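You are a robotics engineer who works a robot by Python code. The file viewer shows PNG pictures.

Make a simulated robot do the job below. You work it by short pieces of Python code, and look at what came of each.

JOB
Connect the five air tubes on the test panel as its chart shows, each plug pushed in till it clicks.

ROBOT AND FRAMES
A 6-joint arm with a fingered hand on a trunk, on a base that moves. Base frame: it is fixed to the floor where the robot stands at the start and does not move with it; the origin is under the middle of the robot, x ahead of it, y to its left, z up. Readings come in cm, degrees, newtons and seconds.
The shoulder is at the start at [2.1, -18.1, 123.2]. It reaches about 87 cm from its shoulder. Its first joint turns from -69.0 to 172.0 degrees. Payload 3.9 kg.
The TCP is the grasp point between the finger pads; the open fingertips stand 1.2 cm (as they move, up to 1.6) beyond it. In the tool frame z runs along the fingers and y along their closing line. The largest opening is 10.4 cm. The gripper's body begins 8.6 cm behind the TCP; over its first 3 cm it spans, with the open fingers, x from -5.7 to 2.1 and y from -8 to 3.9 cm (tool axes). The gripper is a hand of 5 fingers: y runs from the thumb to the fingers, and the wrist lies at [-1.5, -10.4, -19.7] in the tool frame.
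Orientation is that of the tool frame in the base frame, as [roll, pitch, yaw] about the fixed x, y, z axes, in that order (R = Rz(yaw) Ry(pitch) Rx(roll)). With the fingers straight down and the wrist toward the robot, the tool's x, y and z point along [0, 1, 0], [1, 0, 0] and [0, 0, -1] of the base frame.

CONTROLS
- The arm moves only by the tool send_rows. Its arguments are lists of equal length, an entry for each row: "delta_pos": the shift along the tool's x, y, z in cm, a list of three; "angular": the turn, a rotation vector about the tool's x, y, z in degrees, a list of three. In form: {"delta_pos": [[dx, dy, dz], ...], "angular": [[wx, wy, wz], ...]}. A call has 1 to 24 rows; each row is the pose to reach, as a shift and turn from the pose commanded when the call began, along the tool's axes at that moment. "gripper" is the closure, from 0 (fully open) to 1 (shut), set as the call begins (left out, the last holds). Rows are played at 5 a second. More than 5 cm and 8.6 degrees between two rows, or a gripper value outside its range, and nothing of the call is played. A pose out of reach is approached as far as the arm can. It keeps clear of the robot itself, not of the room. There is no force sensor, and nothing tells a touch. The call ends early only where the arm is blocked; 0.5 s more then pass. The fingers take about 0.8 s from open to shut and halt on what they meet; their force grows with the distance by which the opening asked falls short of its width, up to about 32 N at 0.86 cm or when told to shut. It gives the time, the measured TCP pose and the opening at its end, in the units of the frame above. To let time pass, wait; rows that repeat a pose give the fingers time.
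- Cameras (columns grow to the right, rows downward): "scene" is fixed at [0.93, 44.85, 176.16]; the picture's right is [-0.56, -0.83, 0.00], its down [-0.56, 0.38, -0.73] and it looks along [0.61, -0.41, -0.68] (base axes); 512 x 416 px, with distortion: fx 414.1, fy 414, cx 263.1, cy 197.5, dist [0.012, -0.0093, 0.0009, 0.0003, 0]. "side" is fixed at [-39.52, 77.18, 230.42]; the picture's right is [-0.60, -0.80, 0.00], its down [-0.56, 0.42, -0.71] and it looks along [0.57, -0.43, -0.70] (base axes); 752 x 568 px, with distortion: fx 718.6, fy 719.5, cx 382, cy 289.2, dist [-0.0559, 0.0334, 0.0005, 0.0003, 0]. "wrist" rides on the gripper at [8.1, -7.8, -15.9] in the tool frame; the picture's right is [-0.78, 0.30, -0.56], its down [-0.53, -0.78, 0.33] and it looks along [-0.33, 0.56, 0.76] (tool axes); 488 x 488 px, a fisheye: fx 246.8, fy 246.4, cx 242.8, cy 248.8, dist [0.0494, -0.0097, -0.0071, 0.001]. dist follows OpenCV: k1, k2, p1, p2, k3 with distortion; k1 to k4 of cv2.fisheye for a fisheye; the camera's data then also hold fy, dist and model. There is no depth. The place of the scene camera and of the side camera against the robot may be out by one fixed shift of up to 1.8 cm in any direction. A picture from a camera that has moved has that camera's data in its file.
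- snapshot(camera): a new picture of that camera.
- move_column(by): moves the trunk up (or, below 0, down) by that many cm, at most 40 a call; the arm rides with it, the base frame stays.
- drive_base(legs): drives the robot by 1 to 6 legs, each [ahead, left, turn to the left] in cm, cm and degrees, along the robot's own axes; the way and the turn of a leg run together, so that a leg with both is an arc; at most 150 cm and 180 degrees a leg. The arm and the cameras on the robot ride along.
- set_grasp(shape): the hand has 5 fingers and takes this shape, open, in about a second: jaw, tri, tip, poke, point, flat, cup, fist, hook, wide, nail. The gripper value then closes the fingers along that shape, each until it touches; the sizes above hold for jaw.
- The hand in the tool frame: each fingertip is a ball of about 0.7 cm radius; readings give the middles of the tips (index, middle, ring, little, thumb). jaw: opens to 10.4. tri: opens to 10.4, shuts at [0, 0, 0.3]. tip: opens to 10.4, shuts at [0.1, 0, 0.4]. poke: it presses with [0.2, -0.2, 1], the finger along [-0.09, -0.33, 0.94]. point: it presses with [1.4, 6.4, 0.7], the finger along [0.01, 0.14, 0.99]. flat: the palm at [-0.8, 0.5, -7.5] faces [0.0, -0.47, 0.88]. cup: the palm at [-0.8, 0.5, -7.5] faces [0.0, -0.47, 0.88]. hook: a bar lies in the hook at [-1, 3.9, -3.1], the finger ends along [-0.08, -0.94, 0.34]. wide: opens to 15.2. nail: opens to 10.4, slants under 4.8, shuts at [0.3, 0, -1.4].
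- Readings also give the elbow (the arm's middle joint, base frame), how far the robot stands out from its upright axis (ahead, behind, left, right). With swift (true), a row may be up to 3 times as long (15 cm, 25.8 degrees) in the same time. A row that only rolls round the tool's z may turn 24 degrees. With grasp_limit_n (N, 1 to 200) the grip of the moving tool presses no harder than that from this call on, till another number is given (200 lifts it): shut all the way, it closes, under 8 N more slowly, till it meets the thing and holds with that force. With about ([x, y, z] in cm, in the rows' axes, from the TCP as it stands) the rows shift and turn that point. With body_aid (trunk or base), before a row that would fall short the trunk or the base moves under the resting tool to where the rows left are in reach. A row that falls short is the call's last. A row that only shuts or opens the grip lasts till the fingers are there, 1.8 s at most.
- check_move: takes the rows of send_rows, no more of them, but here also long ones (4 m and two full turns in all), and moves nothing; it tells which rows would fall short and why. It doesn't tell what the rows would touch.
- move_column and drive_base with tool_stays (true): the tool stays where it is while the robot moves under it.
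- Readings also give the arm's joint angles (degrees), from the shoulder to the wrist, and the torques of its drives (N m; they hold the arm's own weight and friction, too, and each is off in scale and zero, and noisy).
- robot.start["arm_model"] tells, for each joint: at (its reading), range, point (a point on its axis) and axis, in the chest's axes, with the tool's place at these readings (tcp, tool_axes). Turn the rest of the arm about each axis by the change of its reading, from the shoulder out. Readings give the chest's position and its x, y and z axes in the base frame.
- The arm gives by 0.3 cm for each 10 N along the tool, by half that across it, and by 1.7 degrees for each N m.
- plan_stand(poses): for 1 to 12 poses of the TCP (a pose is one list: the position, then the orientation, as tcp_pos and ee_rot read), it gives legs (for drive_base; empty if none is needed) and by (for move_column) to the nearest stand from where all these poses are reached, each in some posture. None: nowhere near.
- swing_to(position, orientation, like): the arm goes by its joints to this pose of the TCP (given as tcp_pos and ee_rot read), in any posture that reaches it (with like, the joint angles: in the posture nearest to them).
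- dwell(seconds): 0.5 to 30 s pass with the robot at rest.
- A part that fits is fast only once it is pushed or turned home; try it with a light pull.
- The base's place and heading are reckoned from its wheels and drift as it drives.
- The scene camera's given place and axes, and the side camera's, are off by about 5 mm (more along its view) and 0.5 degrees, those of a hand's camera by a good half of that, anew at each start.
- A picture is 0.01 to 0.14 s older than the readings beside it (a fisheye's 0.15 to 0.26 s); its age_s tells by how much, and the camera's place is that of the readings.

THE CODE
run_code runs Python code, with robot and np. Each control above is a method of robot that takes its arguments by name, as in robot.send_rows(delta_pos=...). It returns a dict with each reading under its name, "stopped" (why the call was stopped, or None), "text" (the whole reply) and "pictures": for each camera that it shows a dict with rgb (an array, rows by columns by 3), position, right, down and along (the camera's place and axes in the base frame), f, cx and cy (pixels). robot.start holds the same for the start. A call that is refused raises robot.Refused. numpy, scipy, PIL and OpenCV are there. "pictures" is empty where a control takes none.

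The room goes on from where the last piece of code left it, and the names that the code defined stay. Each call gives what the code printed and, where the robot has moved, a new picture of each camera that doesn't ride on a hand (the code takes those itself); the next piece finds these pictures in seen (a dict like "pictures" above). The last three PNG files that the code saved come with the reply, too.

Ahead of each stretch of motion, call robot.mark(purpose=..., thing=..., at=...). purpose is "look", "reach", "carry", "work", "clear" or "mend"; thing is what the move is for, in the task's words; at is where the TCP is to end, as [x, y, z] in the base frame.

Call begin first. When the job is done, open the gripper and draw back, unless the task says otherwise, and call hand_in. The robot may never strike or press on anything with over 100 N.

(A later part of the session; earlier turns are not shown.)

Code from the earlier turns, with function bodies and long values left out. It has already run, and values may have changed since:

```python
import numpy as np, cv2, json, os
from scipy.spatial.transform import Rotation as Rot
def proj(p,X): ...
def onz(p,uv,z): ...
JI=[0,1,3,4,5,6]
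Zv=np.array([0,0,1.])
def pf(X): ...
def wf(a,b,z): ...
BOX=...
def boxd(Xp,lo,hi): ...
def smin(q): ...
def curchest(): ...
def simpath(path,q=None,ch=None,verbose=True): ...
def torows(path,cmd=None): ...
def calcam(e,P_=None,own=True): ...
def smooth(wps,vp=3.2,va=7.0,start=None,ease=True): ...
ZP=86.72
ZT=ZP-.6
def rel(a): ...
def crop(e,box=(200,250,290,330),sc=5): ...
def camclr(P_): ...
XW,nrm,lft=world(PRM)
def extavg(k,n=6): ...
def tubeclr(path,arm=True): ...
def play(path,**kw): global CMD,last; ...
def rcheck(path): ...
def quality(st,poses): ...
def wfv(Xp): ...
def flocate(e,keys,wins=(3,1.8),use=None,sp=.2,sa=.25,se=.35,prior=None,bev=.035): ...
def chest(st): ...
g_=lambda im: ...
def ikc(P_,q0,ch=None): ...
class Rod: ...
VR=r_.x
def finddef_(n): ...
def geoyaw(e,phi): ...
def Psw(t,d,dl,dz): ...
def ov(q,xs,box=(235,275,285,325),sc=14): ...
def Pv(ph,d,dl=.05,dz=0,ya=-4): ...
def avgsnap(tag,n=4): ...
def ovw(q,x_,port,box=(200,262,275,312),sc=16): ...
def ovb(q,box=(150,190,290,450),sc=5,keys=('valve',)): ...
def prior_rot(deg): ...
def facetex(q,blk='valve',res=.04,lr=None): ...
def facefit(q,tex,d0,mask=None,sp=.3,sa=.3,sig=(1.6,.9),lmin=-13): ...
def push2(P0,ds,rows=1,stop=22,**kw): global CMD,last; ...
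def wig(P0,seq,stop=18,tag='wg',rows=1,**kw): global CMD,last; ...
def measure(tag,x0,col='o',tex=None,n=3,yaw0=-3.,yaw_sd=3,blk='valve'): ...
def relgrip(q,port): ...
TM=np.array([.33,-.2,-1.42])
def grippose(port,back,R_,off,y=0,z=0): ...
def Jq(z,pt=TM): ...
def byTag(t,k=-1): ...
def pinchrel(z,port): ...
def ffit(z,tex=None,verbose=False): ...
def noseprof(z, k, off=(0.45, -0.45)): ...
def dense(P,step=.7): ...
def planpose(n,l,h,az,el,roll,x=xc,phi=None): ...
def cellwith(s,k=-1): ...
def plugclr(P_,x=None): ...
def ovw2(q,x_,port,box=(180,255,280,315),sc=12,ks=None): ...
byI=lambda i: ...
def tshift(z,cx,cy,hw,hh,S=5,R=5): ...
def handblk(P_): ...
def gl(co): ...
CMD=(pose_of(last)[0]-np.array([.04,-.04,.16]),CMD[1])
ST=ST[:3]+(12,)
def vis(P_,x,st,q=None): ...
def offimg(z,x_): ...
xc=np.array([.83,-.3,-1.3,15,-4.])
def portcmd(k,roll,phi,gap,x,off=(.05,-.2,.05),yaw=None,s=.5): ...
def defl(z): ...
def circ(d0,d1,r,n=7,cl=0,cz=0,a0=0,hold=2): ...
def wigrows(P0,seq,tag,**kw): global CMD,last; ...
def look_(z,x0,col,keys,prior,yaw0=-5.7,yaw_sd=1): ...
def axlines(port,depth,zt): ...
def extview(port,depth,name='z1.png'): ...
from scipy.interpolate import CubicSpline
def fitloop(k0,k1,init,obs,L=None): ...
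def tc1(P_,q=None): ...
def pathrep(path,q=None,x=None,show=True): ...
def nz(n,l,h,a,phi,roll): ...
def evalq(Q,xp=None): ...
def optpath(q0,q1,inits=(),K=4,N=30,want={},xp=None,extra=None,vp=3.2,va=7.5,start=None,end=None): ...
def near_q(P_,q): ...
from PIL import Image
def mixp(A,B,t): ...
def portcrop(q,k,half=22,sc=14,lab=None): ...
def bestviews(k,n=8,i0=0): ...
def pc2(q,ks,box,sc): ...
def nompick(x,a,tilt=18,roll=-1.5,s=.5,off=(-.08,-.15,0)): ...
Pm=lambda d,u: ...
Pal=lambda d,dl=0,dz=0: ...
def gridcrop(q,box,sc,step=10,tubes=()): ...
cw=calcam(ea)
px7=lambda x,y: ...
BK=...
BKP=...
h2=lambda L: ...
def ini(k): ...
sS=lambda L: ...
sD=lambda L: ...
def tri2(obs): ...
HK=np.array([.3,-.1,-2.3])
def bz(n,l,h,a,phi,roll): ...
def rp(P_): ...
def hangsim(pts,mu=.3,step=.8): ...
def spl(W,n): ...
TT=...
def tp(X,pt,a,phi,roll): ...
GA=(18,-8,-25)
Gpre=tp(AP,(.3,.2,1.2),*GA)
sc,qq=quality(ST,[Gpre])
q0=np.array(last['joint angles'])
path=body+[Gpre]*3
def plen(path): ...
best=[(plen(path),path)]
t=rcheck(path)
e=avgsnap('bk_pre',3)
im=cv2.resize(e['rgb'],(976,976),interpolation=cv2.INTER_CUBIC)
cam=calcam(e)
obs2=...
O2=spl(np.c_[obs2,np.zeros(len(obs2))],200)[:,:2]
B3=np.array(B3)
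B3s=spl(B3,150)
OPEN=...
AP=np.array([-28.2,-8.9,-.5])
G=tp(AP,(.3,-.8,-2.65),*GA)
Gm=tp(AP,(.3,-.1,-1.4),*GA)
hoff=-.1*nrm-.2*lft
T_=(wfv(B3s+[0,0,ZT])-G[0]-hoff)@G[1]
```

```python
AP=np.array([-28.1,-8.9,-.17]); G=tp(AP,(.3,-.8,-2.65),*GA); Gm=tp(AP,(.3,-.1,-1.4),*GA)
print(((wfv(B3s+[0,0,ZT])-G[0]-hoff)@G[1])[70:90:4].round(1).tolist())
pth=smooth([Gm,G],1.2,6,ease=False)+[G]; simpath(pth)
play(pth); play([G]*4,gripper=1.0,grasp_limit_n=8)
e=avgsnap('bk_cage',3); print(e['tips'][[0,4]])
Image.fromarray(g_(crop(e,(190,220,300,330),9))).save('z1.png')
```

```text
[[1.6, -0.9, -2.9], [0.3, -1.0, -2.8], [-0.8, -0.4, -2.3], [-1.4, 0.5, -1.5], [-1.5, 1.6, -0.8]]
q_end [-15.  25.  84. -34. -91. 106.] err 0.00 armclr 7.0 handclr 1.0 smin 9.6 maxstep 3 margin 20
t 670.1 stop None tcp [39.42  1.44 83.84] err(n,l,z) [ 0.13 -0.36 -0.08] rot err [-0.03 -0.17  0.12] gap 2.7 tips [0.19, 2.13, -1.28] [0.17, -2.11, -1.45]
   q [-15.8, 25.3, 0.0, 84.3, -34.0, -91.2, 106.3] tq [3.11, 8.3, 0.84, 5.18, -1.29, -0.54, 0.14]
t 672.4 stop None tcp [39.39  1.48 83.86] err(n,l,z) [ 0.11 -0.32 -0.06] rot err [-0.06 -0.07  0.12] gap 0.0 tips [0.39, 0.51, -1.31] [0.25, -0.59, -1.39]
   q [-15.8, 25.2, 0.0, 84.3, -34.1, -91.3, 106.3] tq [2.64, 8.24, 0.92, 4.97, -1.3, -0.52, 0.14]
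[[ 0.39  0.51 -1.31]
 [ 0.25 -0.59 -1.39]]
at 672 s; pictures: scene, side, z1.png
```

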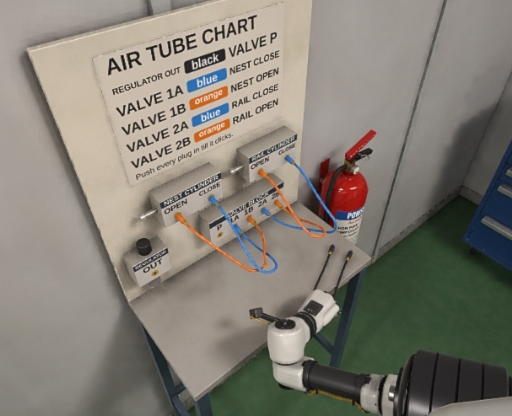

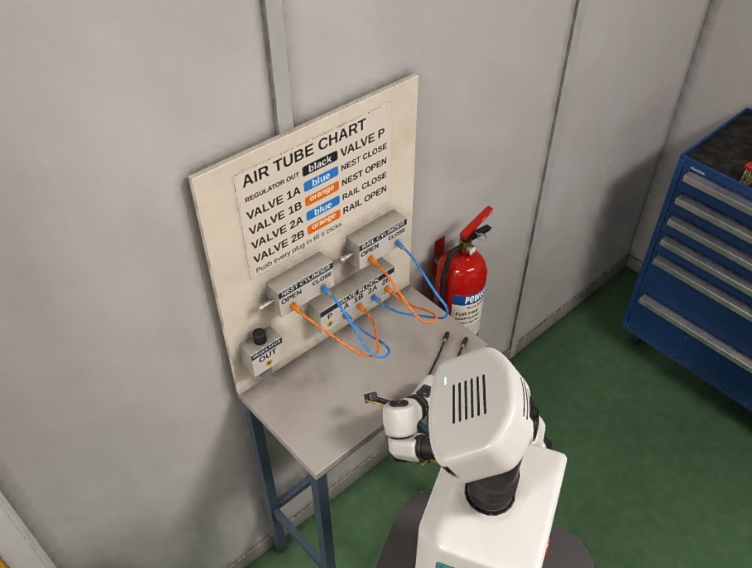

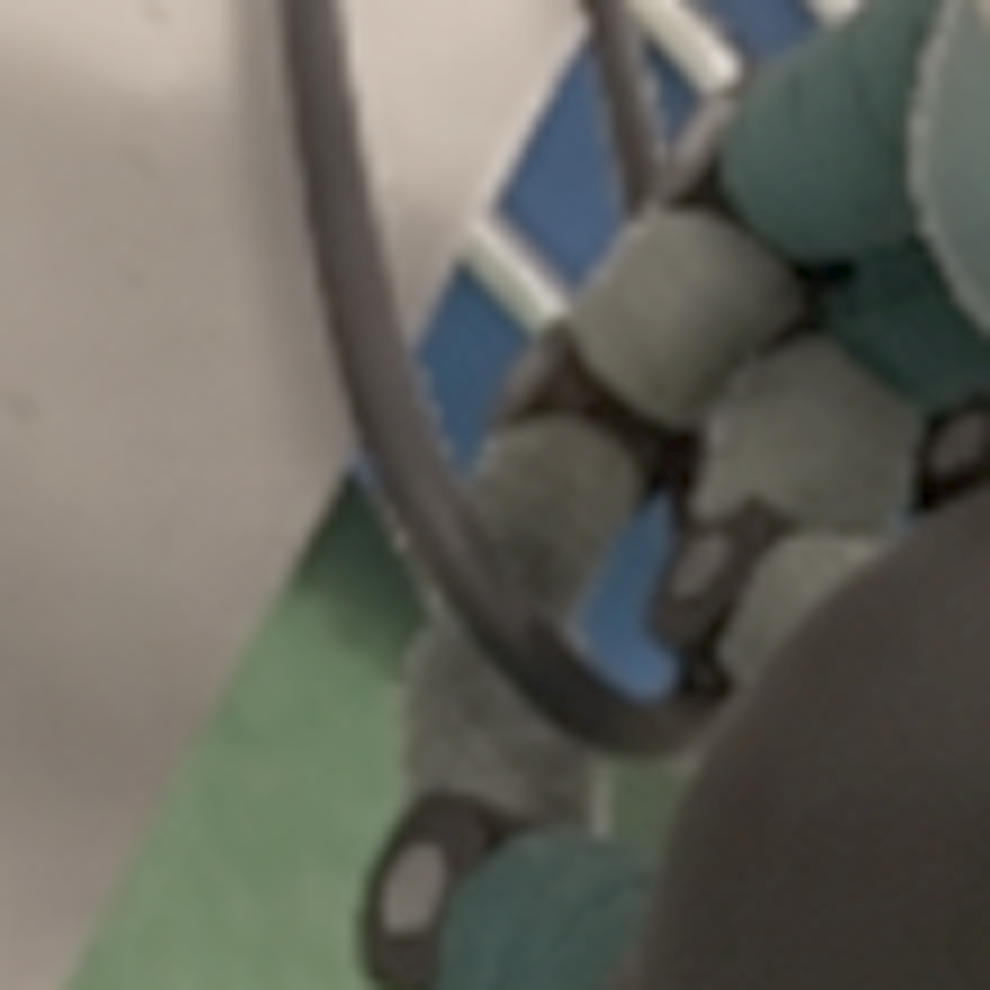

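```python
from scipy.interpolate import PchipInterpolator
def wpath(W,vp,va,start=None):
    W=np.array(W,float); d=np.diff(W,axis=0); s=np.r_[0,np.cumsum(np.maximum(np.linalg.norm(d[:,:3],axis=1),np.linalg.norm(d[:,3:],axis=1)*.35))]
    D=CubicSpline(s,W,bc_type='natural')(np.linspace(0,s[-1],25))[1:]; return smooth([bz(*w) for w in D],vp,va,start=start),D
g0=pf(CMD[0]+CMD[1]@HK)-[0,0,ZT]
W=[(*g0,18,-8,-25),(-28.3,-7.3,2.8,18,-5,-25),(-26.5,1.5,8,18,2,-22),(-21.5,11.5,15,22,12,-14),(-14,18,21.3,34,20,-6),(-9.8,19.8,24.8,60,16,-6),(-9.5,19.5,25.6,88,8,-14)]
lift,Dl=wpath(W,2.6,7); lift+=[lift[-1]]*2; rows,qn=pathrep(lift); print(len(lift))
for mu in (.25,.6):
    tr=hangsim(np.vstack([W[0][:3],Dl[:,:3]]),mu); print([X[-2].round(0).tolist() for X in tr[::3]],'min n',tr[:,-3:,0].min().round(1),'loops',TT.query(tr.reshape(-1,3))[0].min().round(1))
print(rcheck(lift))
```

```text
q_end [ 15.  25. 115.   5. -82.  36.] err 0.00 armclr 7.4 handclr 1.4 smin 7.2 maxstep 6 margin 16
[-27.8  -9.6  -0.6] [ 12.  -22.1 -25.4] smin 9.6 (8.0, 'o2', 0) (20.6, 'plug1A') cam 6.9 self 14
[-28.   -8.6   0.8] [ 12.6 -20.8 -25.2] smin 9.6 (7.4, 'o2', 0) (21.5, 'plug1A') cam 8.4 self 14
[-28.1  -7.    2.5] [ 13.4 -19.2 -24.9] smin 9.6 (7.3, 'o2', 0) (22.4, 'plugNO') cam 10.4 self 13
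[-27.9  -5.1   3.9] [ 14.2 -17.7 -24.4] smin 9.6 (7.6, 'b2', 5) (21.8, 'plugNO') cam 12.1 self 13
[-27.5  -3.    5.1] [ 15.1 -16.3 -23.6] smin 9.7 (6.6, 'b2', 6) (21.1, 'plugNO') cam 13.7 self 13
[-26.9  -0.8   6.1] [ 16.  -14.9 -22.6] smin 9.9 (5.7, 'b2', 6) (20.6, 'plugNO') cam 15.2 self 13
[-26.2   1.3   7.2] [ 17.  -13.4 -21.5] smin 10.0 (5.0, 'b2', 6) (20.2, 'plugNO') cam 16.7 self 13
[-25.4   3.4   8.4] [ 18.3 -11.9 -20.3] smin 10.1 (4.3, 'b2', 13) (20.1, 'plugNO') cam 18.3 self 13
[-24.6   5.3   9.6] [ 19.7 -10.3 -19. ] smin 10.2 (3.6, 'b2', 13) (20.2, 'plugNO') cam 19.7 self 12
[-23.7   7.2  10.9] [ 21.2  -8.6 -17.6] smin 10.1 (3.2, 'b2', 13) (20.4, 'plug1A') cam 19.8 self 12
[-22.7   9.   12.2] [ 22.8  -6.7 -16. ] smin 10.1 (3.0, 'o2', 13) (19.3, 'plugNO') cam 20.1 self 12
[-21.6  10.6  13.5] [ 24.5  -4.7 -14.4] smin 10.0 (3.2, 'o2', 13) (17.9, 'plugNO') cam 20.4 self 12
[-20.4  12.2  14.8] [ 26.1  -2.7 -12.8] smin 9.9 (3.7, 'o2', 13) (16.2, 'plugNO') cam 20.7 self 12
[-19.   13.6  16.1] [ 27.8  -0.7 -11.3] smin 9.8 (4.2, 'o2', 13) (14.5, 'plugNO') cam 21.0 self 12
[-17.6  15.   17.3] [29.8  1.2 -9.8] smin 9.7 (4.2, 'o2', 13) (12.8, 'plugNO') cam 21.1 self 12
[-16.   16.3  18.5] [32.5  2.9 -8.3] smin 9.6 (4.2, 'o2', 13) (10.9, 'plugNO') cam 20.9 self 11
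[-14.4  17.5  19.8] [36.5  4.  -7. ] smin 9.5 (4.2, 'o2', 13) (9.1, 'plugNO') cam 20.2 self 11
[-12.9  18.4  21. ] [41.9  4.3 -6. ] smin 9.3 (4.5, 'o2', 13) (7.5, 'plugNO') cam 19.5 self 11
[-11.6  19.1  22.1] [48.2  3.8 -5.5] smin 9.0 (4.4, 'o2', 17) (6.5, 'plugNO') cam 19.0 self 10
[-10.6  19.5  22.9] [54.5  2.7 -5.5] smin 8.7 (4.2, 'o2', 17) (6.0, 'plugNO') cam 18.9 self 10
[-9.9 19.8 23.6] [61.   1.3 -5.9] smin 8.5 (4.2, 'o2', 19) (6.0, 'plugNO') cam 19.1 self 9
[-9.4 19.9 24.1] [67.3 -0.3 -6.7] smin 8.3 (4.1, 'o2', 19) (5.4, 'plugNO') cam 19.5 self 9
[-9.1 19.9 24.4] [73.4 -2.  -8. ] smin 8.0 (4.1, 'o2', 19) (5.1, 'plugNO') cam 20.3 self 8
[-9.  19.8 24.6] [79.3 -3.9 -9.6] smin 7.8 (4.3, 'o2', 19) (5.0, 'plugNO') cam 21.3 self 8
[-9.1 19.7 24.7] [ 84.9  -5.8 -11.6] smin 7.5 (4.4, 'o2', 19) (5.0, 'plugNO') cam 22.4 self 7
[-9.2 19.5 24.7] [ 88.8  -7.2 -13.1] smin 7.3 (4.6, 'o2', 19) (5.0, 'plugNO') cam 23.3 self 7
[-9.2 19.5 24.7] [ 90.2  -7.7 -13.6] smin 7.2 (4.6, 'o2', 19) (5.0, 'plugNO') cam 23.5 self 7
[-9.2 19.5 24.7] [ 90.2  -7.7 -13.6] smin 7.2 (4.6, 'o2', 19) (5.0, 'plugNO') cam 23.5 self 7
[-9.2 19.5 24.7] [ 90.2  -7.7 -13.6] smin 7.2 (4.6, 'o2', 19) (5.0, 'plugNO') cam 23.5 self 7
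29
[[-18.0, -29.0, 1.0], [-21.0, -24.0, 1.0], [-22.0, -18.0, 1.0], [-23.0, -10.0, 1.0], [-22.0, -2.0, 1.0], [-20.0, 7.0, 2.0], [-13.0, 17.0, 2.0], [-9.0, 20.0, 4.0], [-10.0, 20.0, 4.0]] min n -23.1 loops 8.5
[[-18.0, -29.0, 1.0], [-20.0, -24.0, 1.0], [-22.0, -18.0, 1.0], [-23.0, -10.0, 1.0], [-22.0, -2.0, 1.0], [-20.0, 7.0, 2.0], [-13.0, 17.0, 2.0], [-9.0, 20.0, 4.0], [-10.0, 20.0, 4.0]] min n -23.1 loops 8.4
check: every row is in reach | fingertips at the last pose, as now bent (base frame): [[55.2, 34.0, 110.8], [53.7, 32.1, 114.8], [53.5, 30.3, 115.2], [53.4, 29.0, 115.5], [54.2, 33.7, 110.7]]
every row is in reach
fingertips at the last pose, as now bent (base frame): [[55.2, 34.0, 110.8], [53.7, 32.1, 114.8], [53.5, 30.3, 115.2], [53.4, 29.0, 115.5], [54.2, 33.7, 110.7]]
at 674 s; pictures: scene, side
```

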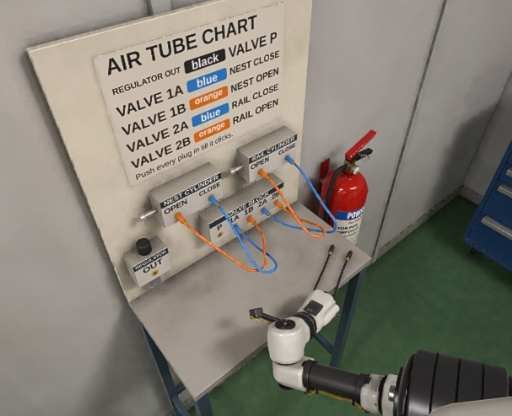

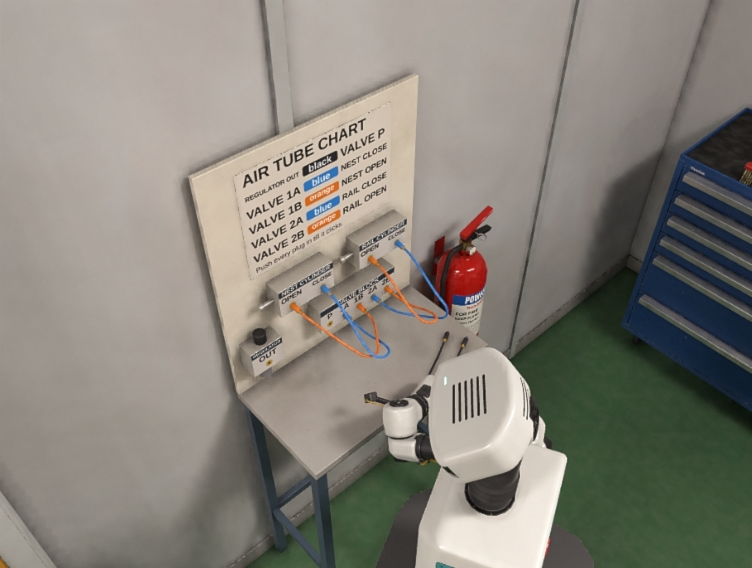

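```python
W[1]=(-27.9,-7.3,2.8,18,-5,-25); W[2]=(-25.4,1.5,7.3,18,0,-23); W[3]=(-20.6,12,14.3,22,10,-15)
lift,Dl=wpath(W,2.6,7); lift+=[lift[-1]]*2; rows,qn=simpath(lift); print(tubeclr(lift)); assert min(v[0] for v in tubeclr(lift).values())>2 and 'every row' in rcheck(lift)
robot.mark(purpose='carry',thing='black tube to the free left side of the bench, plugs toward the panel',at=list(map(float,lift[-1][0])))
play(lift)
e=avgsnap('bk_top',2); EX=[extavg(k,3) for k in 'SD']
Image.fromarray(e['rgb']).resize((976,976),Image.LANCZOS).save('w.png')
Image.fromarray(np.hstack([gridcrop(EX[0],(110,190,240,330),6,10),gridcrop(EX[1],(230,280,360,420),6,10)])).save('z1.png')
```

```text
q_end [ 15.  25. 115.   5. -82.  36.] err 0.00 armclr 7.4 handclr 1.4 smin 7.2 maxstep 6 margin 16
{'o1': (11.4, 3, 13), 'b1': (12.3, 1, 13), 'o2': (2.7, 10, 13), 'b2': (3.4, 9, 13)}
check: every row is in reach | fingertips at the last pose, as now bent (base frame): [[55.2, 34.0, 110.8], [53.7, 32.1, 114.8], [53.5, 30.2, 115.2], [53.4, 29.0, 115.5], [54.2, 33.7, 110.7]]
t 682.4 stop None tcp [ 55.31  34.19 109.26] err(n,l,z) [ 0.02  0.04 -0.04] rot err [0.13 0.11 0.18] gap 0.0 tips [0.39, 0.19, -1.27] [0.25, -0.59, -1.39]
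   q [18.7, 19.6, 0.0, 112.8, -2.6, -88.5, 43.4] tq [11.25, 6.31, 1.11, 6.46, -0.96, 0.65, 0.12]
t 683.5 stop None tcp [ 55.18  33.84 109.44] err(n,l,z) [-0.04  0.04 -0.01] rot err [-0.06  0.03  0.17] gap 0.0 tips [0.39, 0.19, -1.27] [0.25, -0.59, -1.39]
   q [14.8, 24.7, 0.0, 116.0, 4.5, -82.3, 35.8] tq [10.48, 6.97, 0.74, 5.91, -0.95, 0.85, 0.15]
at 684 s; pictures: scene, side, w.png, z1.png
```

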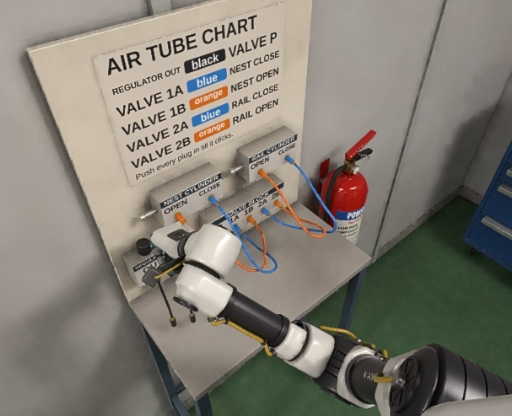

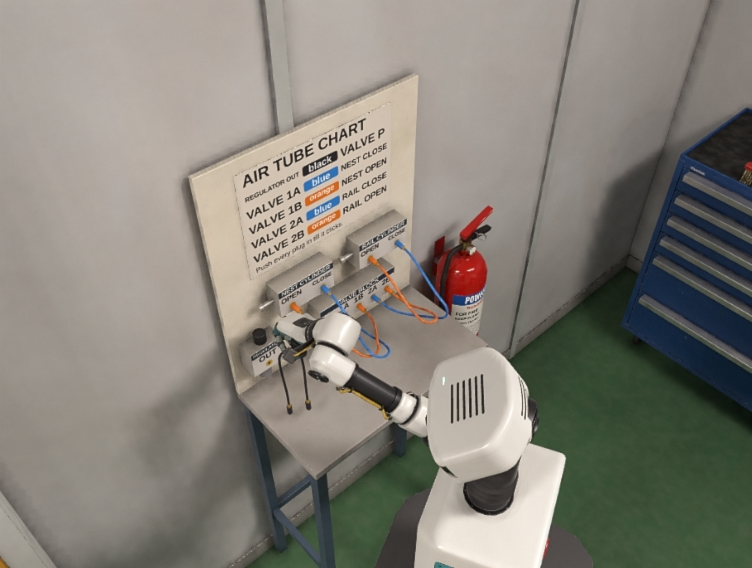

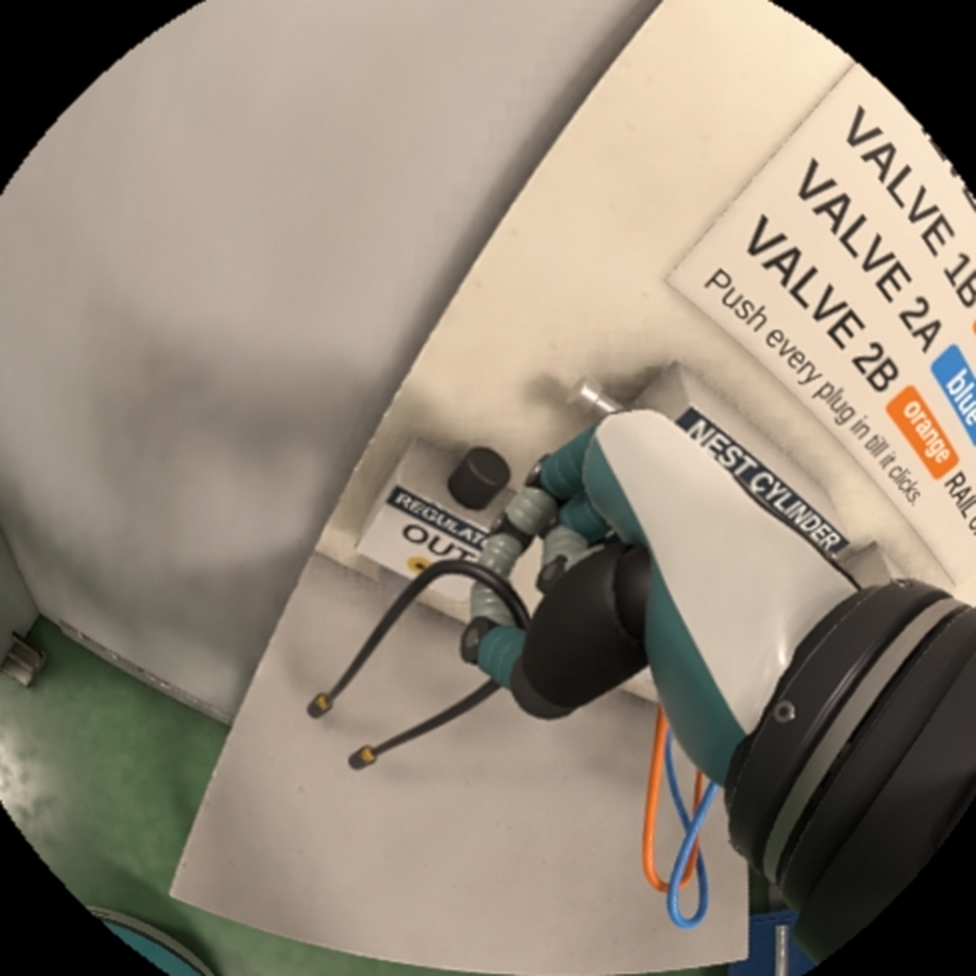

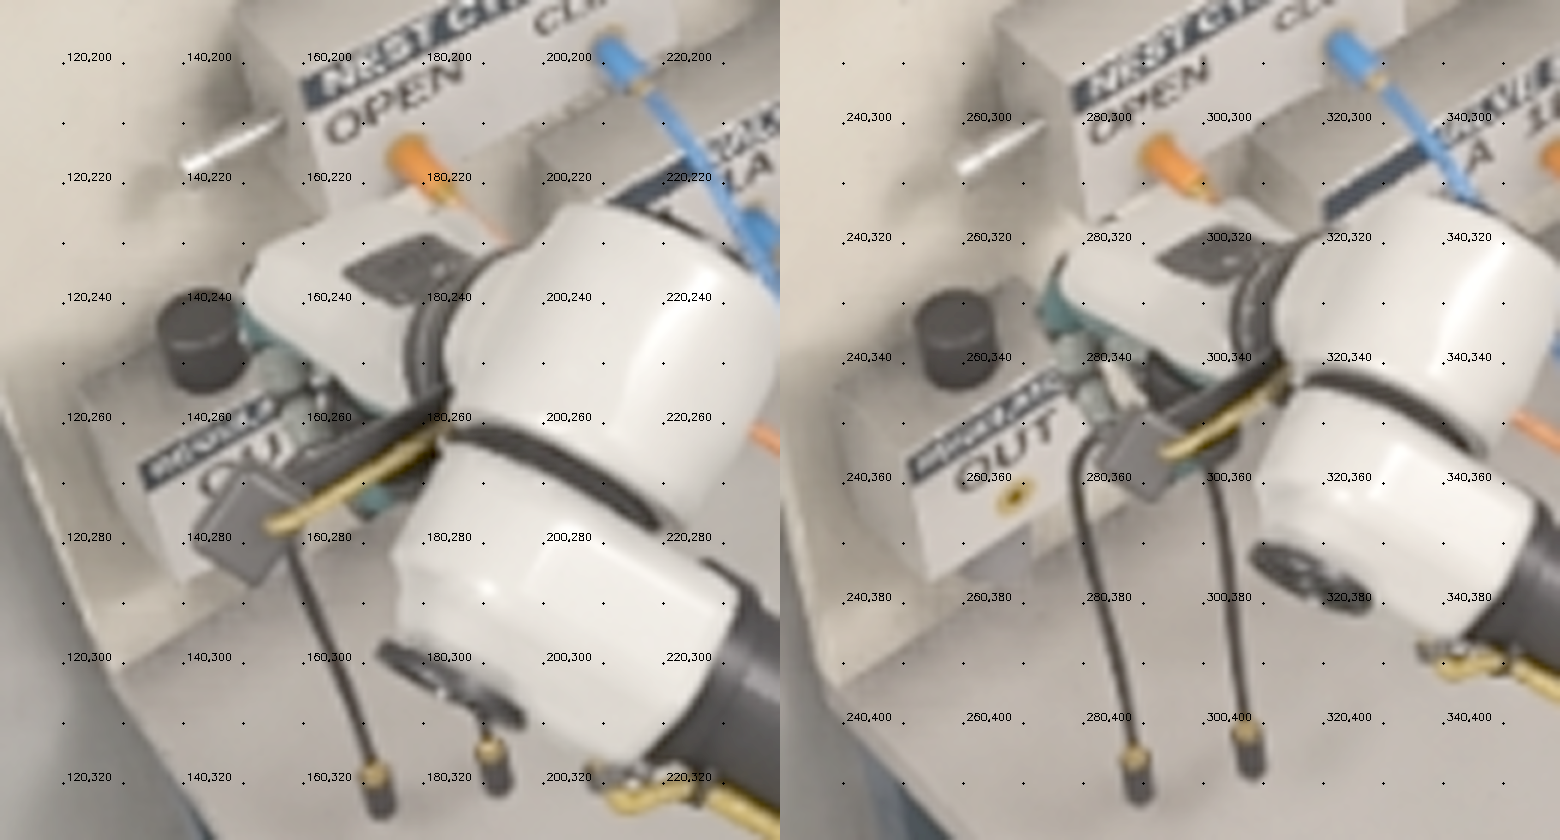

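```python
for o in ([(e,(160.7,352.3)),(EX[0],(171.5,318.3)),(EX[1],(288.3,405.5))],[(e,(183.7,377.7)),(EX[0],(190.3,314.3)),(EX[1],(307.3,401.5))]): print(tri2(o).round(1))
E2=[extavg(k,3) for k in 'SD']; e2=avgsnap('bk_top2',1); print(e2['t'] if 't' in e2 else '')
Image.fromarray(np.hstack([gridcrop(E2[0],(140,280,220,340),8,10),gridcrop(E2[1],(260,365,340,425),8,10),gridcrop(e2,(135,335,215,395),8,10)])).save('z1.png')
for azp,n_,l_ in ((10,-11,16),(20,-11,16),(30,-11,16),(20,-9,15),(30,-8,15),(40,-8,15)):
    x_=np.r_[wf(n_,l_,ZP),rel(azp),0]; print(azp,n_,l_,*rp(nompick(x_,azp-3.5)))
for a in (85,92): print('end',*rp(bz(-29,9,-.3,a,0,-22)))
```

```text
[-9.9 21.1  6.3]
[-12.   17.2   6.5]

10 -11 16 [6.] [ 19.   4.  63. -39. -83. 120.] {'tubeH': 12.7, 'tubeA': 14.8, 'blk': 8.4, 'cam': 7.9, 'bench': -0.7, 'arm': 8.5, 'smin': 9.3, 'marg': 26.6, 'self': 14.5, 'body': 1.0}
20 -11 16 [3.] [ 15.   5.  69. -37. -77. 111.] {'tubeH': 12.2, 'tubeA': 13.9, 'blk': 9.9, 'cam': 9.4, 'bench': -0.7, 'arm': 8.1, 'smin': 9.6, 'marg': 27.8, 'self': 13.9, 'body': -0.1}
30 -11 16 [3.] [ 12.   7.  74. -34. -72. 102.] {'tubeH': 11.5, 'tubeA': 12.7, 'blk': 10.7, 'cam': 10.8, 'bench': -0.7, 'arm': 7.9, 'smin': 9.5, 'marg': 29.5, 'self': 13.2, 'body': -0.1}
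20 -9 15 [8.] [ 18.   7.  65. -36. -75. 111.] {'tubeH': 11.5, 'tubeA': 12.1, 'blk': 7.7, 'cam': 7.2, 'bench': -0.7, 'arm': 7.9, 'smin': 9.3, 'marg': 29.8, 'self': 13.9, 'body': 1.7}
30 -8 15 [9.] [ 16.   9.  67. -32. -69. 102.] {'tubeH': 10.6, 'tubeA': 10.5, 'blk': 8.0, 'cam': 7.7, 'bench': -0.7, 'arm': 7.9, 'smin': 9.2, 'marg': 31.8, 'self': 13.3, 'body': 2.1}
40 -8 15 [11.] [ 13.  11.  72. -27. -64.  93.] {'tubeH': 9.6, 'tubeA': 8.9, 'blk': 7.6, 'cam': 9.1, 'bench': -0.7, 'arm': 8.1, 'smin': 9.1, 'marg': 33.9, 'self': 12.5, 'body': 2.5}
end [15.] [-35.  19. 100. -54. -31.  88.] {'tubeH': 14.4, 'tubeA': 21.1, 'blk': 25.9, 'cam': 16.8, 'bench': -0.2, 'arm': 18.1, 'smin': 3.9, 'marg': 31.2, 'self': 12.1, 'body': 7.0}
end [12.] [-36.  24.  99. -54. -25.  90.] {'tubeH': 14.0, 'tubeA': 20.5, 'blk': 25.7, 'cam': 17.8, 'bench': -0.2, 'arm': 18.0, 'smin': 2.9, 'marg': 29.5, 'self': 12.2, 'body': 9.4}
at 686 s; pictures: z1.png
```

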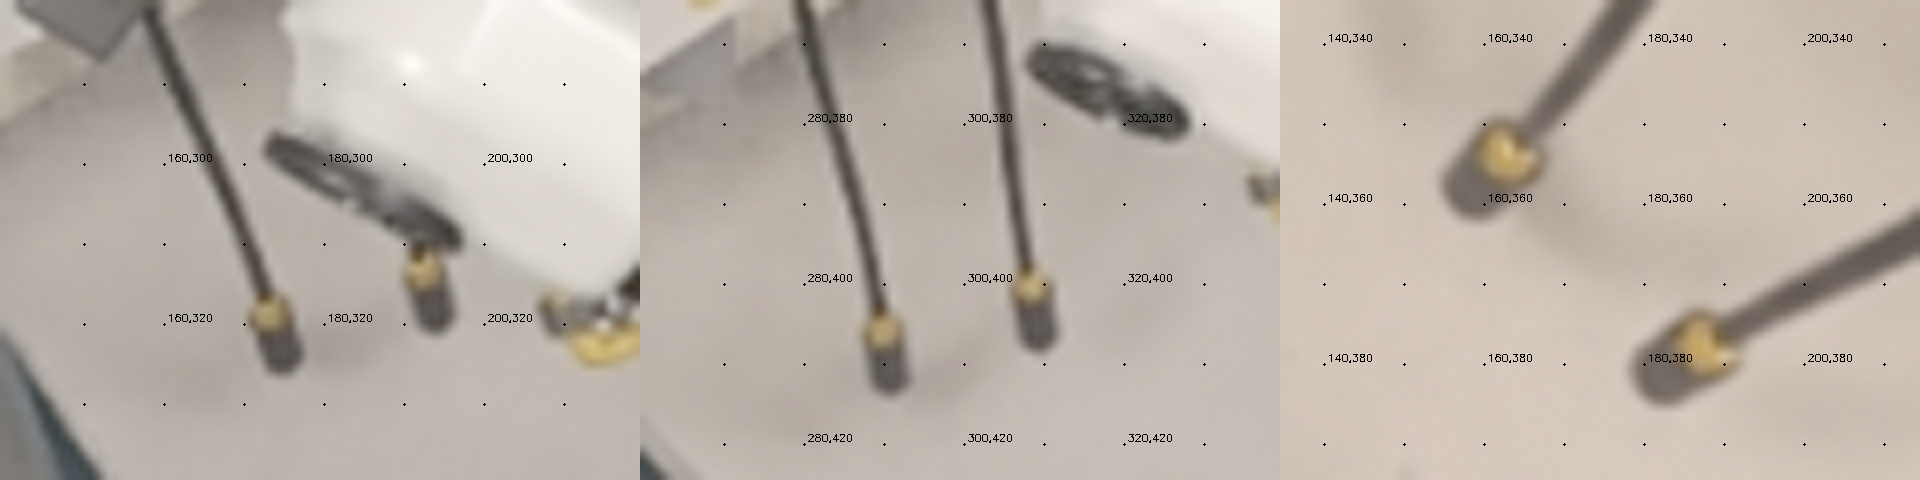

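```python
print({k:(np.array(b)-[0,0,ZT]).round(1).tolist() for k,b in BOX.items()})
for k,rolls in (('P',(-50,-42,-35,-28,-20)),('OUT',(-20,0,15,30,45))):
    for roll in rolls:
        for phi in (24,30):
            PE=portcmd(k,roll,phi,1.1,xc,yaw=-6); PEe=portcmd(k,roll,phi,-1.1,xc,yaw=-6); sc,qq=quality(ST,[PE,PEe]); o,_,_=evalq(qq)
            print(k,roll,phi,sc.round(0),qq[1].round(0)[JI],'tube',tc1(PE,qq[0])[:2],tc1(PEe,qq[1])[:2],handblk(PEe),camclr(PEe)[0],float(camclr(PEe)[1]),'body %.1f'%o['body'].min())
```

```text
{'table': [[-25.4, -32.4, -6.1], [4.6, 26.0, 0.0]], 'panel': [[4.6, -32.5, -86.1], [20.0, 26.0, 65.9]], 'wall': [[8.0, -300.0, -86.1], [30.0, 300.0, 213.9]], 'valve': [[0.0, -22.1, 9.4], [5.0, 2.9, 17.5]], 'reg': [[0.0, 14.9, 9.4], [5.0, 22.7, 17.5]], 'knob': [[0.5, 17.0, 4.1], [4.5, 21.0, 20.6]], 'nest': [[0.0, -2.1, 23.3], [5.0, 13.8, 31.4]], 'rail': [[0.0, -26.0, 23.3], [5.0, -10.1, 31.4]], 'rod1': [[1.7, 13.0, 25.6], [3.2, 18.0, 27.6]], 'rod2': [[1.7, -11.0, 25.6], [3.2, -6.0, 27.6]], 'ext': [[-12.0, -54.0, -46.1], [8.0, -38.0, 13.9]], 'plug2A': [[-3.2, -15.1, 10.7], [0.0, -13.9, 11.9]], 'plug2B': [[-3.2, -19.9, 10.7], [0.0, -18.7, 11.9]], 'plugRO': [[-3.2, -14.3, 24.7], [0.0, -13.1, 25.9]], 'plugRC': [[-3.2, -23.4, 24.7], [0.0, -22.2, 25.9]], 'plug1B': [[-3.2, -10.3, 10.7], [0.0, -9.1, 11.9]], 'plugNO': [[-3.2, 9.6, 24.7], [0.0, 10.8, 25.9]], 'plug1A': [[-3.2, -5.5, 10.7], [0.0, -4.3, 11.9]], 'plugNC': [[-3.2, 0.6, 24.7], [0.0, 1.8, 25.9]]}
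P -50 24 [ 10. -50.] [ 51.  15.   1. -84. -83. 153.] tube (3.0, 'o2') (3.4, 'b2') (-1.9, 'reg') reg -1.65 body 12.3
P -50 30 [  9. -50.] [ 48.  16.   1. -88. -81. 157.] tube (3.0, 'o2') (3.4, 'b2') (-0.1, 'reg') reg -0.25 body 10.5
P -42 24 [18.  7.] [ 44.  16.  12. -75. -80. 143.] tube (2.4, 'o2') (3.1, 'b2') (-1.4, 'knob') knob -1.31 body 10.8
P -42 30 [18. 14.] [ 37.  16.  22. -76. -79. 143.] tube (2.5, 'o2') (3.0, 'b2') (0.4, 'knob') reg 0.23 body 9.5
P -35 24 [23. 16.] [ 39.  16.  26. -66. -80. 135.] tube (1.9, 'o2') (2.6, 'b2') (-0.6, 'knob') knob -0.64 body 10.2
P -35 30 [25. 19.] [ 34.  17.  32. -68. -78. 138.] tube (1.8, 'o2') (2.5, 'b2') (0.4, 'knob') knob 0.58 body 9.1
P -28 24 [24. 18.] [ 36.  17.  35. -57. -80. 130.] tube (0.9, 'o2') (2.1, 'b2') (0.1, 'nest') nest -0.11 body 10.0
P -28 30 [28. 23.] [ 32.  18.  40. -59. -78. 134.] tube (0.8, 'o2') (2.1, 'b2') (0.6, 'valve') nest 0.29 body 9.0
P -20 24 [19. 11.] [ 34.  19.  43. -48. -81. 125.] tube (-0.1, 'o2') (0.5, 'o2') (-1.8, 'nest') nest -1.48 body 10.1
P -20 30 [25. 17.] [ 30.  19.  47. -50. -78. 130.] tube (-0.2, 'o2') (0.6, 'o2') (-0.1, 'nest') nest -0.25 body 9.2
OUT -20 24 [18.  5.] [ 55.   1.   9. -61. -85. 144.] tube (9.6, 'o2') (9.8, 'o2') (0.2, 'reg') panel 5.42 body 11.4
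OUT -20 30 [18. 13.] [ 47.   1.  22. -64. -85. 144.] tube (9.6, 'o2') (9.9, 'o2') (0.3, 'reg') panel 6.61 body 9.7
OUT 0 24 [23. 24.] [ 44.   4.  42. -40. -88. 130.] tube (8.4, 'o2') (8.5, 'o2') (0.3, 'reg') panel 2.48 body 9.4
OUT 0 30 [22. 23.] [ 40.   4.  46. -44. -85. 134.] tube (8.6, 'o2') (8.8, 'o2') (0.3, 'reg') panel 4.3 body 7.9
OUT 15 24 [21. 25.] [ 40.   8.  55. -23. -90. 127.] tube (7.2, 'o2') (7.2, 'o2') (0.2, 'reg') panel 2.43 body 8.9
OUT 15 30 [25. 28.] [ 37.   7.  58. -27. -87. 131.] tube (7.6, 'o2') (7.6, 'o2') (0.3, 'reg') rod1 3.78 body 7.5
OUT 30 24 [21. 23.] [ 37.  13.  64.  -5. -91. 127.] tube (5.6, 'o2') (5.4, 'o2') (0.2, 'reg') rod1 1.34 body 9.2
OUT 30 30 [24. 27.] [ 34.  12.  68.  -8. -88. 132.] tube (6.2, 'o2') (6.0, 'o2') (0.3, 'reg') rod1 2.21 body 7.8
OUT 45 24 [20. 13.] [ 33.  20.  70.  15. -89. 130.] tube (2.9, 'o2') (2.3, 'o2') (-1.9, 'nest') nest -2.07 body 10.6
OUT 45 30 [26. 19.] [ 30.  18.  74.  11. -86. 135.] tube (2.8, 'o2') (3.2, 'o2') (-0.1, 'nest') nest -0.25 body 9.3
at 686 s; pictures: none, as the robot has not moved
```

```python
def hangsim2(pts,mu=.3,step=.6,L=17.6):
    rd=Rod(k=np.exp(VR[0])*1.15,mp=np.exp(VR[1]),turn=0,L=19.2,N=10,mu=mu); rd.kk[0]=.5
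    R_=np.array([[0,0,1.],[0,1,0],[-1,0,0]]); p=np.array(pts[0],float); rd.solve(p,R_,it=30); rd.prev=rd.X.copy(); tr=[np.vstack([p,rd.X])]
    for q in pts[1:]:
        q=np.array(q,float); n=max(1,int(np.ceil(np.linalg.norm(q-p)/step)))
        for t in np.arange(1,n+1)/n:
            X=rd.move(p+(q-p)*t,R_,it=14); R_=R_@Rot.from_rotvec(rd.th[0]).as_matrix(); rd.th[0]=0
        p=q; tr.append(np.vstack([p,X]))
    return np.array(tr)
g0=pf(CMD[0]+CMD[1]@HK)-[0,0,ZT]; print(g0)
W2=[(*g0,88,8,-14),(-6,19.3,24.6,86,8,-14),(-5.5,19,22.6,86,8,-14),(-9.5,17.5,21.3,88,8,-14),(-16,15.3,18.3,90,8,-14),(-21.5,12,13,90,8,-16),(-25,8.5,6.5,90,4,-18),(-27,6.5,1.5,88,0,-20)]
lay,Dl=wpath(W2,2.4,7); rows,qn=pathrep(lay)
for mu in (.25,.6):
    tr=hangsim2(np.vstack([W2[0][:3],Dl[:,:3]]),mu); X=tr[-1]; d=X[-1]-X[-2]; print([X[-2].round(0).tolist() for X in tr[::3]],'az %.0f'%np.degrees(np.arctan2(d[1],d[0])),'max n',tr[:,-1,0].max().round(1))
```

```text
[-9.35 19.34 25.56]
q_end [-37.  30. 103. -42. -32.  86.] err 0.00 armclr 15.7 handclr 1.7 smin 3.9 maxstep 7 margin 20
[-8.7 19.5 24.6] [ 89.9  -7.7 -13.6] smin 7.3 (4.4, 'o2', 19) (4.6, 'plugNO') cam 23.0 self 7
[-7.3 19.4 24.3] [ 89.1  -7.7 -13.6] smin 7.9 (3.8, 'o2', 19) (3.6, 'plugNO') cam 21.5 self 7
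[-5.9 19.2 23.1] [ 88.4  -7.7 -13.6] smin 8.5 (2.8, 'o2', 19) (2.4, 'plugNO') cam 20.1 self 7
[-6.  18.7 21.6] [ 88.6  -7.7 -13.6] smin 8.6 (2.0, 'o2', 19) (1.8, 'plugNO') cam 19.6 self 7
[-7.6 18.1 20.6] [ 89.4  -7.7 -13.6] smin 8.2 (1.6, 'o2', 19) (2.1, 'plugNO') cam 20.3 self 7
[-9.6 17.4 20.3] [ 90.4  -7.8 -13.6] smin 7.4 (1.3, 'o2', 19) (3.7, 'plugNO') cam 21.8 self 8
[-11.6  16.8  19.7] [ 91.1  -7.8 -13.5] smin 6.6 (1.3, 'o2', 19) (5.1, 'plugNO') cam 23.1 self 8
[-13.5  16.1  18.9] [ 91.7  -7.8 -13.5] smin 6.0 (1.4, 'o2', 19) (6.9, 'plugNO') cam 24.0 self 8
[-15.3  15.5  17.7] [ 92.1  -7.8 -13.6] smin 5.5 (1.7, 'o2', 19) (8.7, 'plugNO') cam 25.0 self 8
[-16.9  14.7  16.4] [ 92.2  -7.6 -13.9] smin 5.1 (2.0, 'o2', 19) (10.3, 'plugNO') cam 26.0 self 9
[-18.5  13.9  15. ] [ 92.2  -7.6 -14.4] smin 4.7 (2.2, 'o2', 19) (12.1, 'plugNO') cam 27.0 self 9
[-20.   12.9  13.5] [ 92.1  -7.6 -15. ] smin 4.4 (2.2, 'o2', 19) (13.9, 'plugNO') cam 26.0 self 10
[-21.3  11.9  11.9] [ 91.9  -8.  -15.7] smin 4.2 (2.4, 'o2', 19) (15.7, 'plugNO') cam 24.8 self 10
[-22.4  10.9  10.2] [ 91.7  -8.7 -16.2] smin 4.3 (3.1, 'o2', 19) (17.6, 'plugNO') cam 23.4 self 11
[-23.4   9.9   8.4] [ 91.4  -9.8 -16.7] smin 4.4 (4.2, 'b2', 8) (19.5, 'plug1A') cam 22.1 self 11
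[-24.3   8.9   6.5] [ 90.8 -11.1 -17.3] smin 4.5 (5.4, 'b2', 8) (19.9, 'plug1A') cam 20.7 self 11
[-25.1   8.    4.5] [ 89.7 -12.5 -18. ] smin 4.5 (6.9, 'b2', 8) (20.4, 'plug1A') cam 19.3 self 11
[-25.9   7.2   2.5] [ 88.3 -14.  -18.8] smin 4.2 (8.6, 'b2', 8) (21.2, 'plug1A') cam 18.1 self 11
[-26.5   6.6   1.1] [ 87.1 -15.1 -19.4] smin 4.0 (9.8, 'b2', 7) (21.9, 'plug1A') cam 17.2 self 12
[-26.7   6.4   0.6] [ 86.7 -15.5 -19.7] smin 3.9 (10.3, 'b2', 7) (22.2, 'plug1A') cam 16.9 self 12
code310:24: RuntimeWarning: divide by zero encountered in scalar divide
  g=(s.kk*(th-s.th0)).ravel()+np.einsum('pjc,pc->j',Jc,f); M=Jc.transpose(1,0,2).reshape(3*n,-1); H=np.diag(s.kk.ravel())+(M*(h.ravel()+.15*np.repeat(s.w,3)))@M.T; E0=s.E(th,p,R); dx=-np.linalg.solve(H,g).reshape(n,3); t=min(1,.3/np.abs(dx).max())
[[-9.0, 19.0, 4.0], [-5.0, 19.0, 2.0], [-7.0, 19.0, 2.0], [-4.0, 20.0, 2.0], [-5.0, 20.0, 1.0], [-6.0, 19.0, 1.0], [-7.0, 19.0, 1.0], [-8.0, 18.0, 1.0], [-9.0, 17.0, 1.0]] az 31 max n -2.8
[[-9.0, 19.0, 4.0], [-5.0, 19.0, 2.0], [-7.0, 19.0, 2.0], [-7.0, 19.0, 1.0], [-7.0, 19.0, 1.0], [-7.0, 19.0, 1.0], [-7.0, 19.0, 1.0], [-8.0, 18.0, 1.0], [-9.0, 17.0, 1.0]] az 31 max n -4.9
at 686 s; pictures: none, as the robot has not moved
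```

```python
print(finddef_('rcheck')); print(curchest()[0],chest(ST)[0])
for n_,l_,a in ((-8,15.5,27),(-9,17.5,34),(-11,17,20),(-11,14,10)):
    Pk=nompick(np.r_[wf(n_,l_,ZP),rel(a+3.5),0],a); pts=[mixp(CMD,(Pk[0]+8*Zv,Pk[1]),t) for t in (.33,.66,1)]+[Pk]
    r=robot.check_move(**torows(pts)); print(n_,l_,a,(r['text'] if isinstance(r,dict) else r)[:160].replace('\n',' | '),rp(Pk)[2]['body'])
```

```text
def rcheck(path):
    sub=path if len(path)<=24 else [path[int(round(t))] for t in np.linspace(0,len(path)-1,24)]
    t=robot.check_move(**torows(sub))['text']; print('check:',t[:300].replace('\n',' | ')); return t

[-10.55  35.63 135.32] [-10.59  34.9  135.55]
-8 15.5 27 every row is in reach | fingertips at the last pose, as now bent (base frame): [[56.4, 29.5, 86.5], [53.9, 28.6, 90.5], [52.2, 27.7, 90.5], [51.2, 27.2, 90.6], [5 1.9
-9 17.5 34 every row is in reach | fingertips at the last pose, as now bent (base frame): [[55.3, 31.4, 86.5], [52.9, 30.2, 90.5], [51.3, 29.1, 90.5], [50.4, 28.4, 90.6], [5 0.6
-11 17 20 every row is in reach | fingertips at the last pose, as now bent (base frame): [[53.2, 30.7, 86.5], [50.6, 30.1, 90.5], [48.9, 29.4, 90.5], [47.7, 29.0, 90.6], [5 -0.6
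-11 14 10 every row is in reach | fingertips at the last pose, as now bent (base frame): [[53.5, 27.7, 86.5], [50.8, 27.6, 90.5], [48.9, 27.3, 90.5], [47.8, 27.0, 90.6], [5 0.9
at 688 s; pictures: scene, side
```

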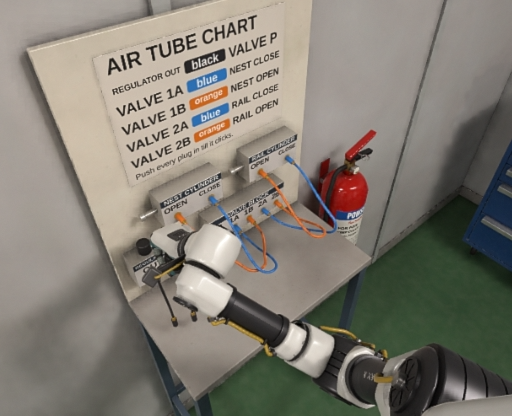

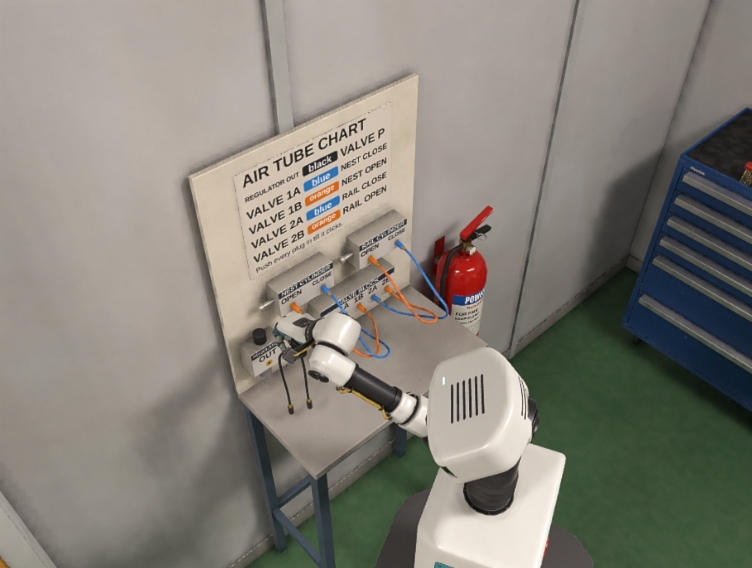

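```python
W2=[(*g0,88,8,-14),(-8.7,18.3,23.8,88,8,-14),(-9.3,17.7,22.75,88,8,-14),(-13,17.1,22.3,88,8,-14),(-17.5,16,20.5,88,8,-14),(-22,14,16.3,88,8,-14),(-25.3,11,10.3,88,8,-15),(-26.9,8.3,4.8,88,6,-17),(-27.2,7,1.55,87,2,-18)]
lay,Dl=wpath(W2,2.0,7); lay+=[lay[-1]]; rows,qn=simpath(lay); tc_=tubeclr(lay); print(len(lay),tc_,[pf(p[0]+p[1]@HK).round(1)[2]-ZT for p in lay[:6]])
for mu in (.25,.6):
    tr=hangsim2(np.vstack([np.array(W2[0][:3]),Dl[:,:3]]),mu); X=tr[-1]; d=X[-1]-X[-2]; print([X[-2].round(0).tolist() for X in tr[::3]],'az %.0f'%np.degrees(np.arctan2(d[1],d[0])))
assert min(v[0] for v in tc_.values())>1.3 and rows[:,9].min()>3 and 'every row' in rcheck(lay) and abs(np.degrees(np.arctan2(d[1],d[0]))-32)<15
robot.mark(purpose='carry',thing='black tube to the free left side of the bench, plugs toward the panel',at=list(map(float,lay[-1][0])))
play(lay)
e=avgsnap('bk_laid',3); EX=[extavg(k,3) for k in 'SD']
Image.fromarray(e['rgb']).resize((976,976),Image.LANCZOS).save('w.png')
Image.fromarray(np.hstack([gridcrop(EX[0],(150,270,280,380),7,10),gridcrop(EX[1],(270,360,400,470),7,10)])).save('z1.png')
```

```text
q_end [-37.  30. 105. -36. -33.  82.] err 0.00 armclr 17.6 handclr 1.8 smin 3.8 maxstep 5 margin 14
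23 {'o1': (17.9, 16, 8), 'b1': (22.4, 19, 19), 'o2': (1.8, 3, 19), 'b2': (4.6, 12, 19)} [np.float64(25.179999999999993), np.float64(24.179999999999993), np.float64(22.97999999999999), np.float64(22.379999999999995), np.float64(22.179999999999993), np.float64(21.879999999999995)]
[[-9.0, 19.0, 4.0], [-10.0, 18.0, 2.0], [-10.0, 18.0, 2.0], [-8.0, 18.0, 2.0], [-8.0, 18.0, 1.0], [-8.0, 18.0, 1.0], [-8.0, 18.0, 1.0], [-9.0, 18.0, 1.0], [-9.0, 18.0, 1.0]] az 30
[[-9.0, 19.0, 4.0], [-10.0, 18.0, 2.0], [-10.0, 18.0, 2.0], [-10.0, 18.0, 1.0], [-11.0, 18.0, 1.0], [-10.0, 18.0, 1.0], [-9.0, 18.0, 1.0], [-9.0, 18.0, 1.0], [-9.0, 18.0, 1.0]] az 31
check: every row is in reach | fingertips at the last pose, as now bent (base frame): [[38.9, 19.5, 86.8], [37.1, 18.1, 90.9], [36.9, 16.2, 91.4], [36.7, 15.1, 91.8], [38.1, 19.3, 86.6]]
t 695.7 stop None tcp [39.07 19.12 85.45] err(n,l,z) [-0.04 -0.16 -0.01] rot err [0.3  0.03 0.1 ] gap 0.0 tips [0.39, 0.19, -1.27] [0.25, -0.59, -1.39]
   q [-37.4, 30.0, 0.0, 105.4, -36.1, -32.9, 82.2] tq [-0.14, 5.76, 0.63, 5.71, -0.79, 0.11, 0.11]
at 696 s; pictures: scene, side, w.png, z1.png
```

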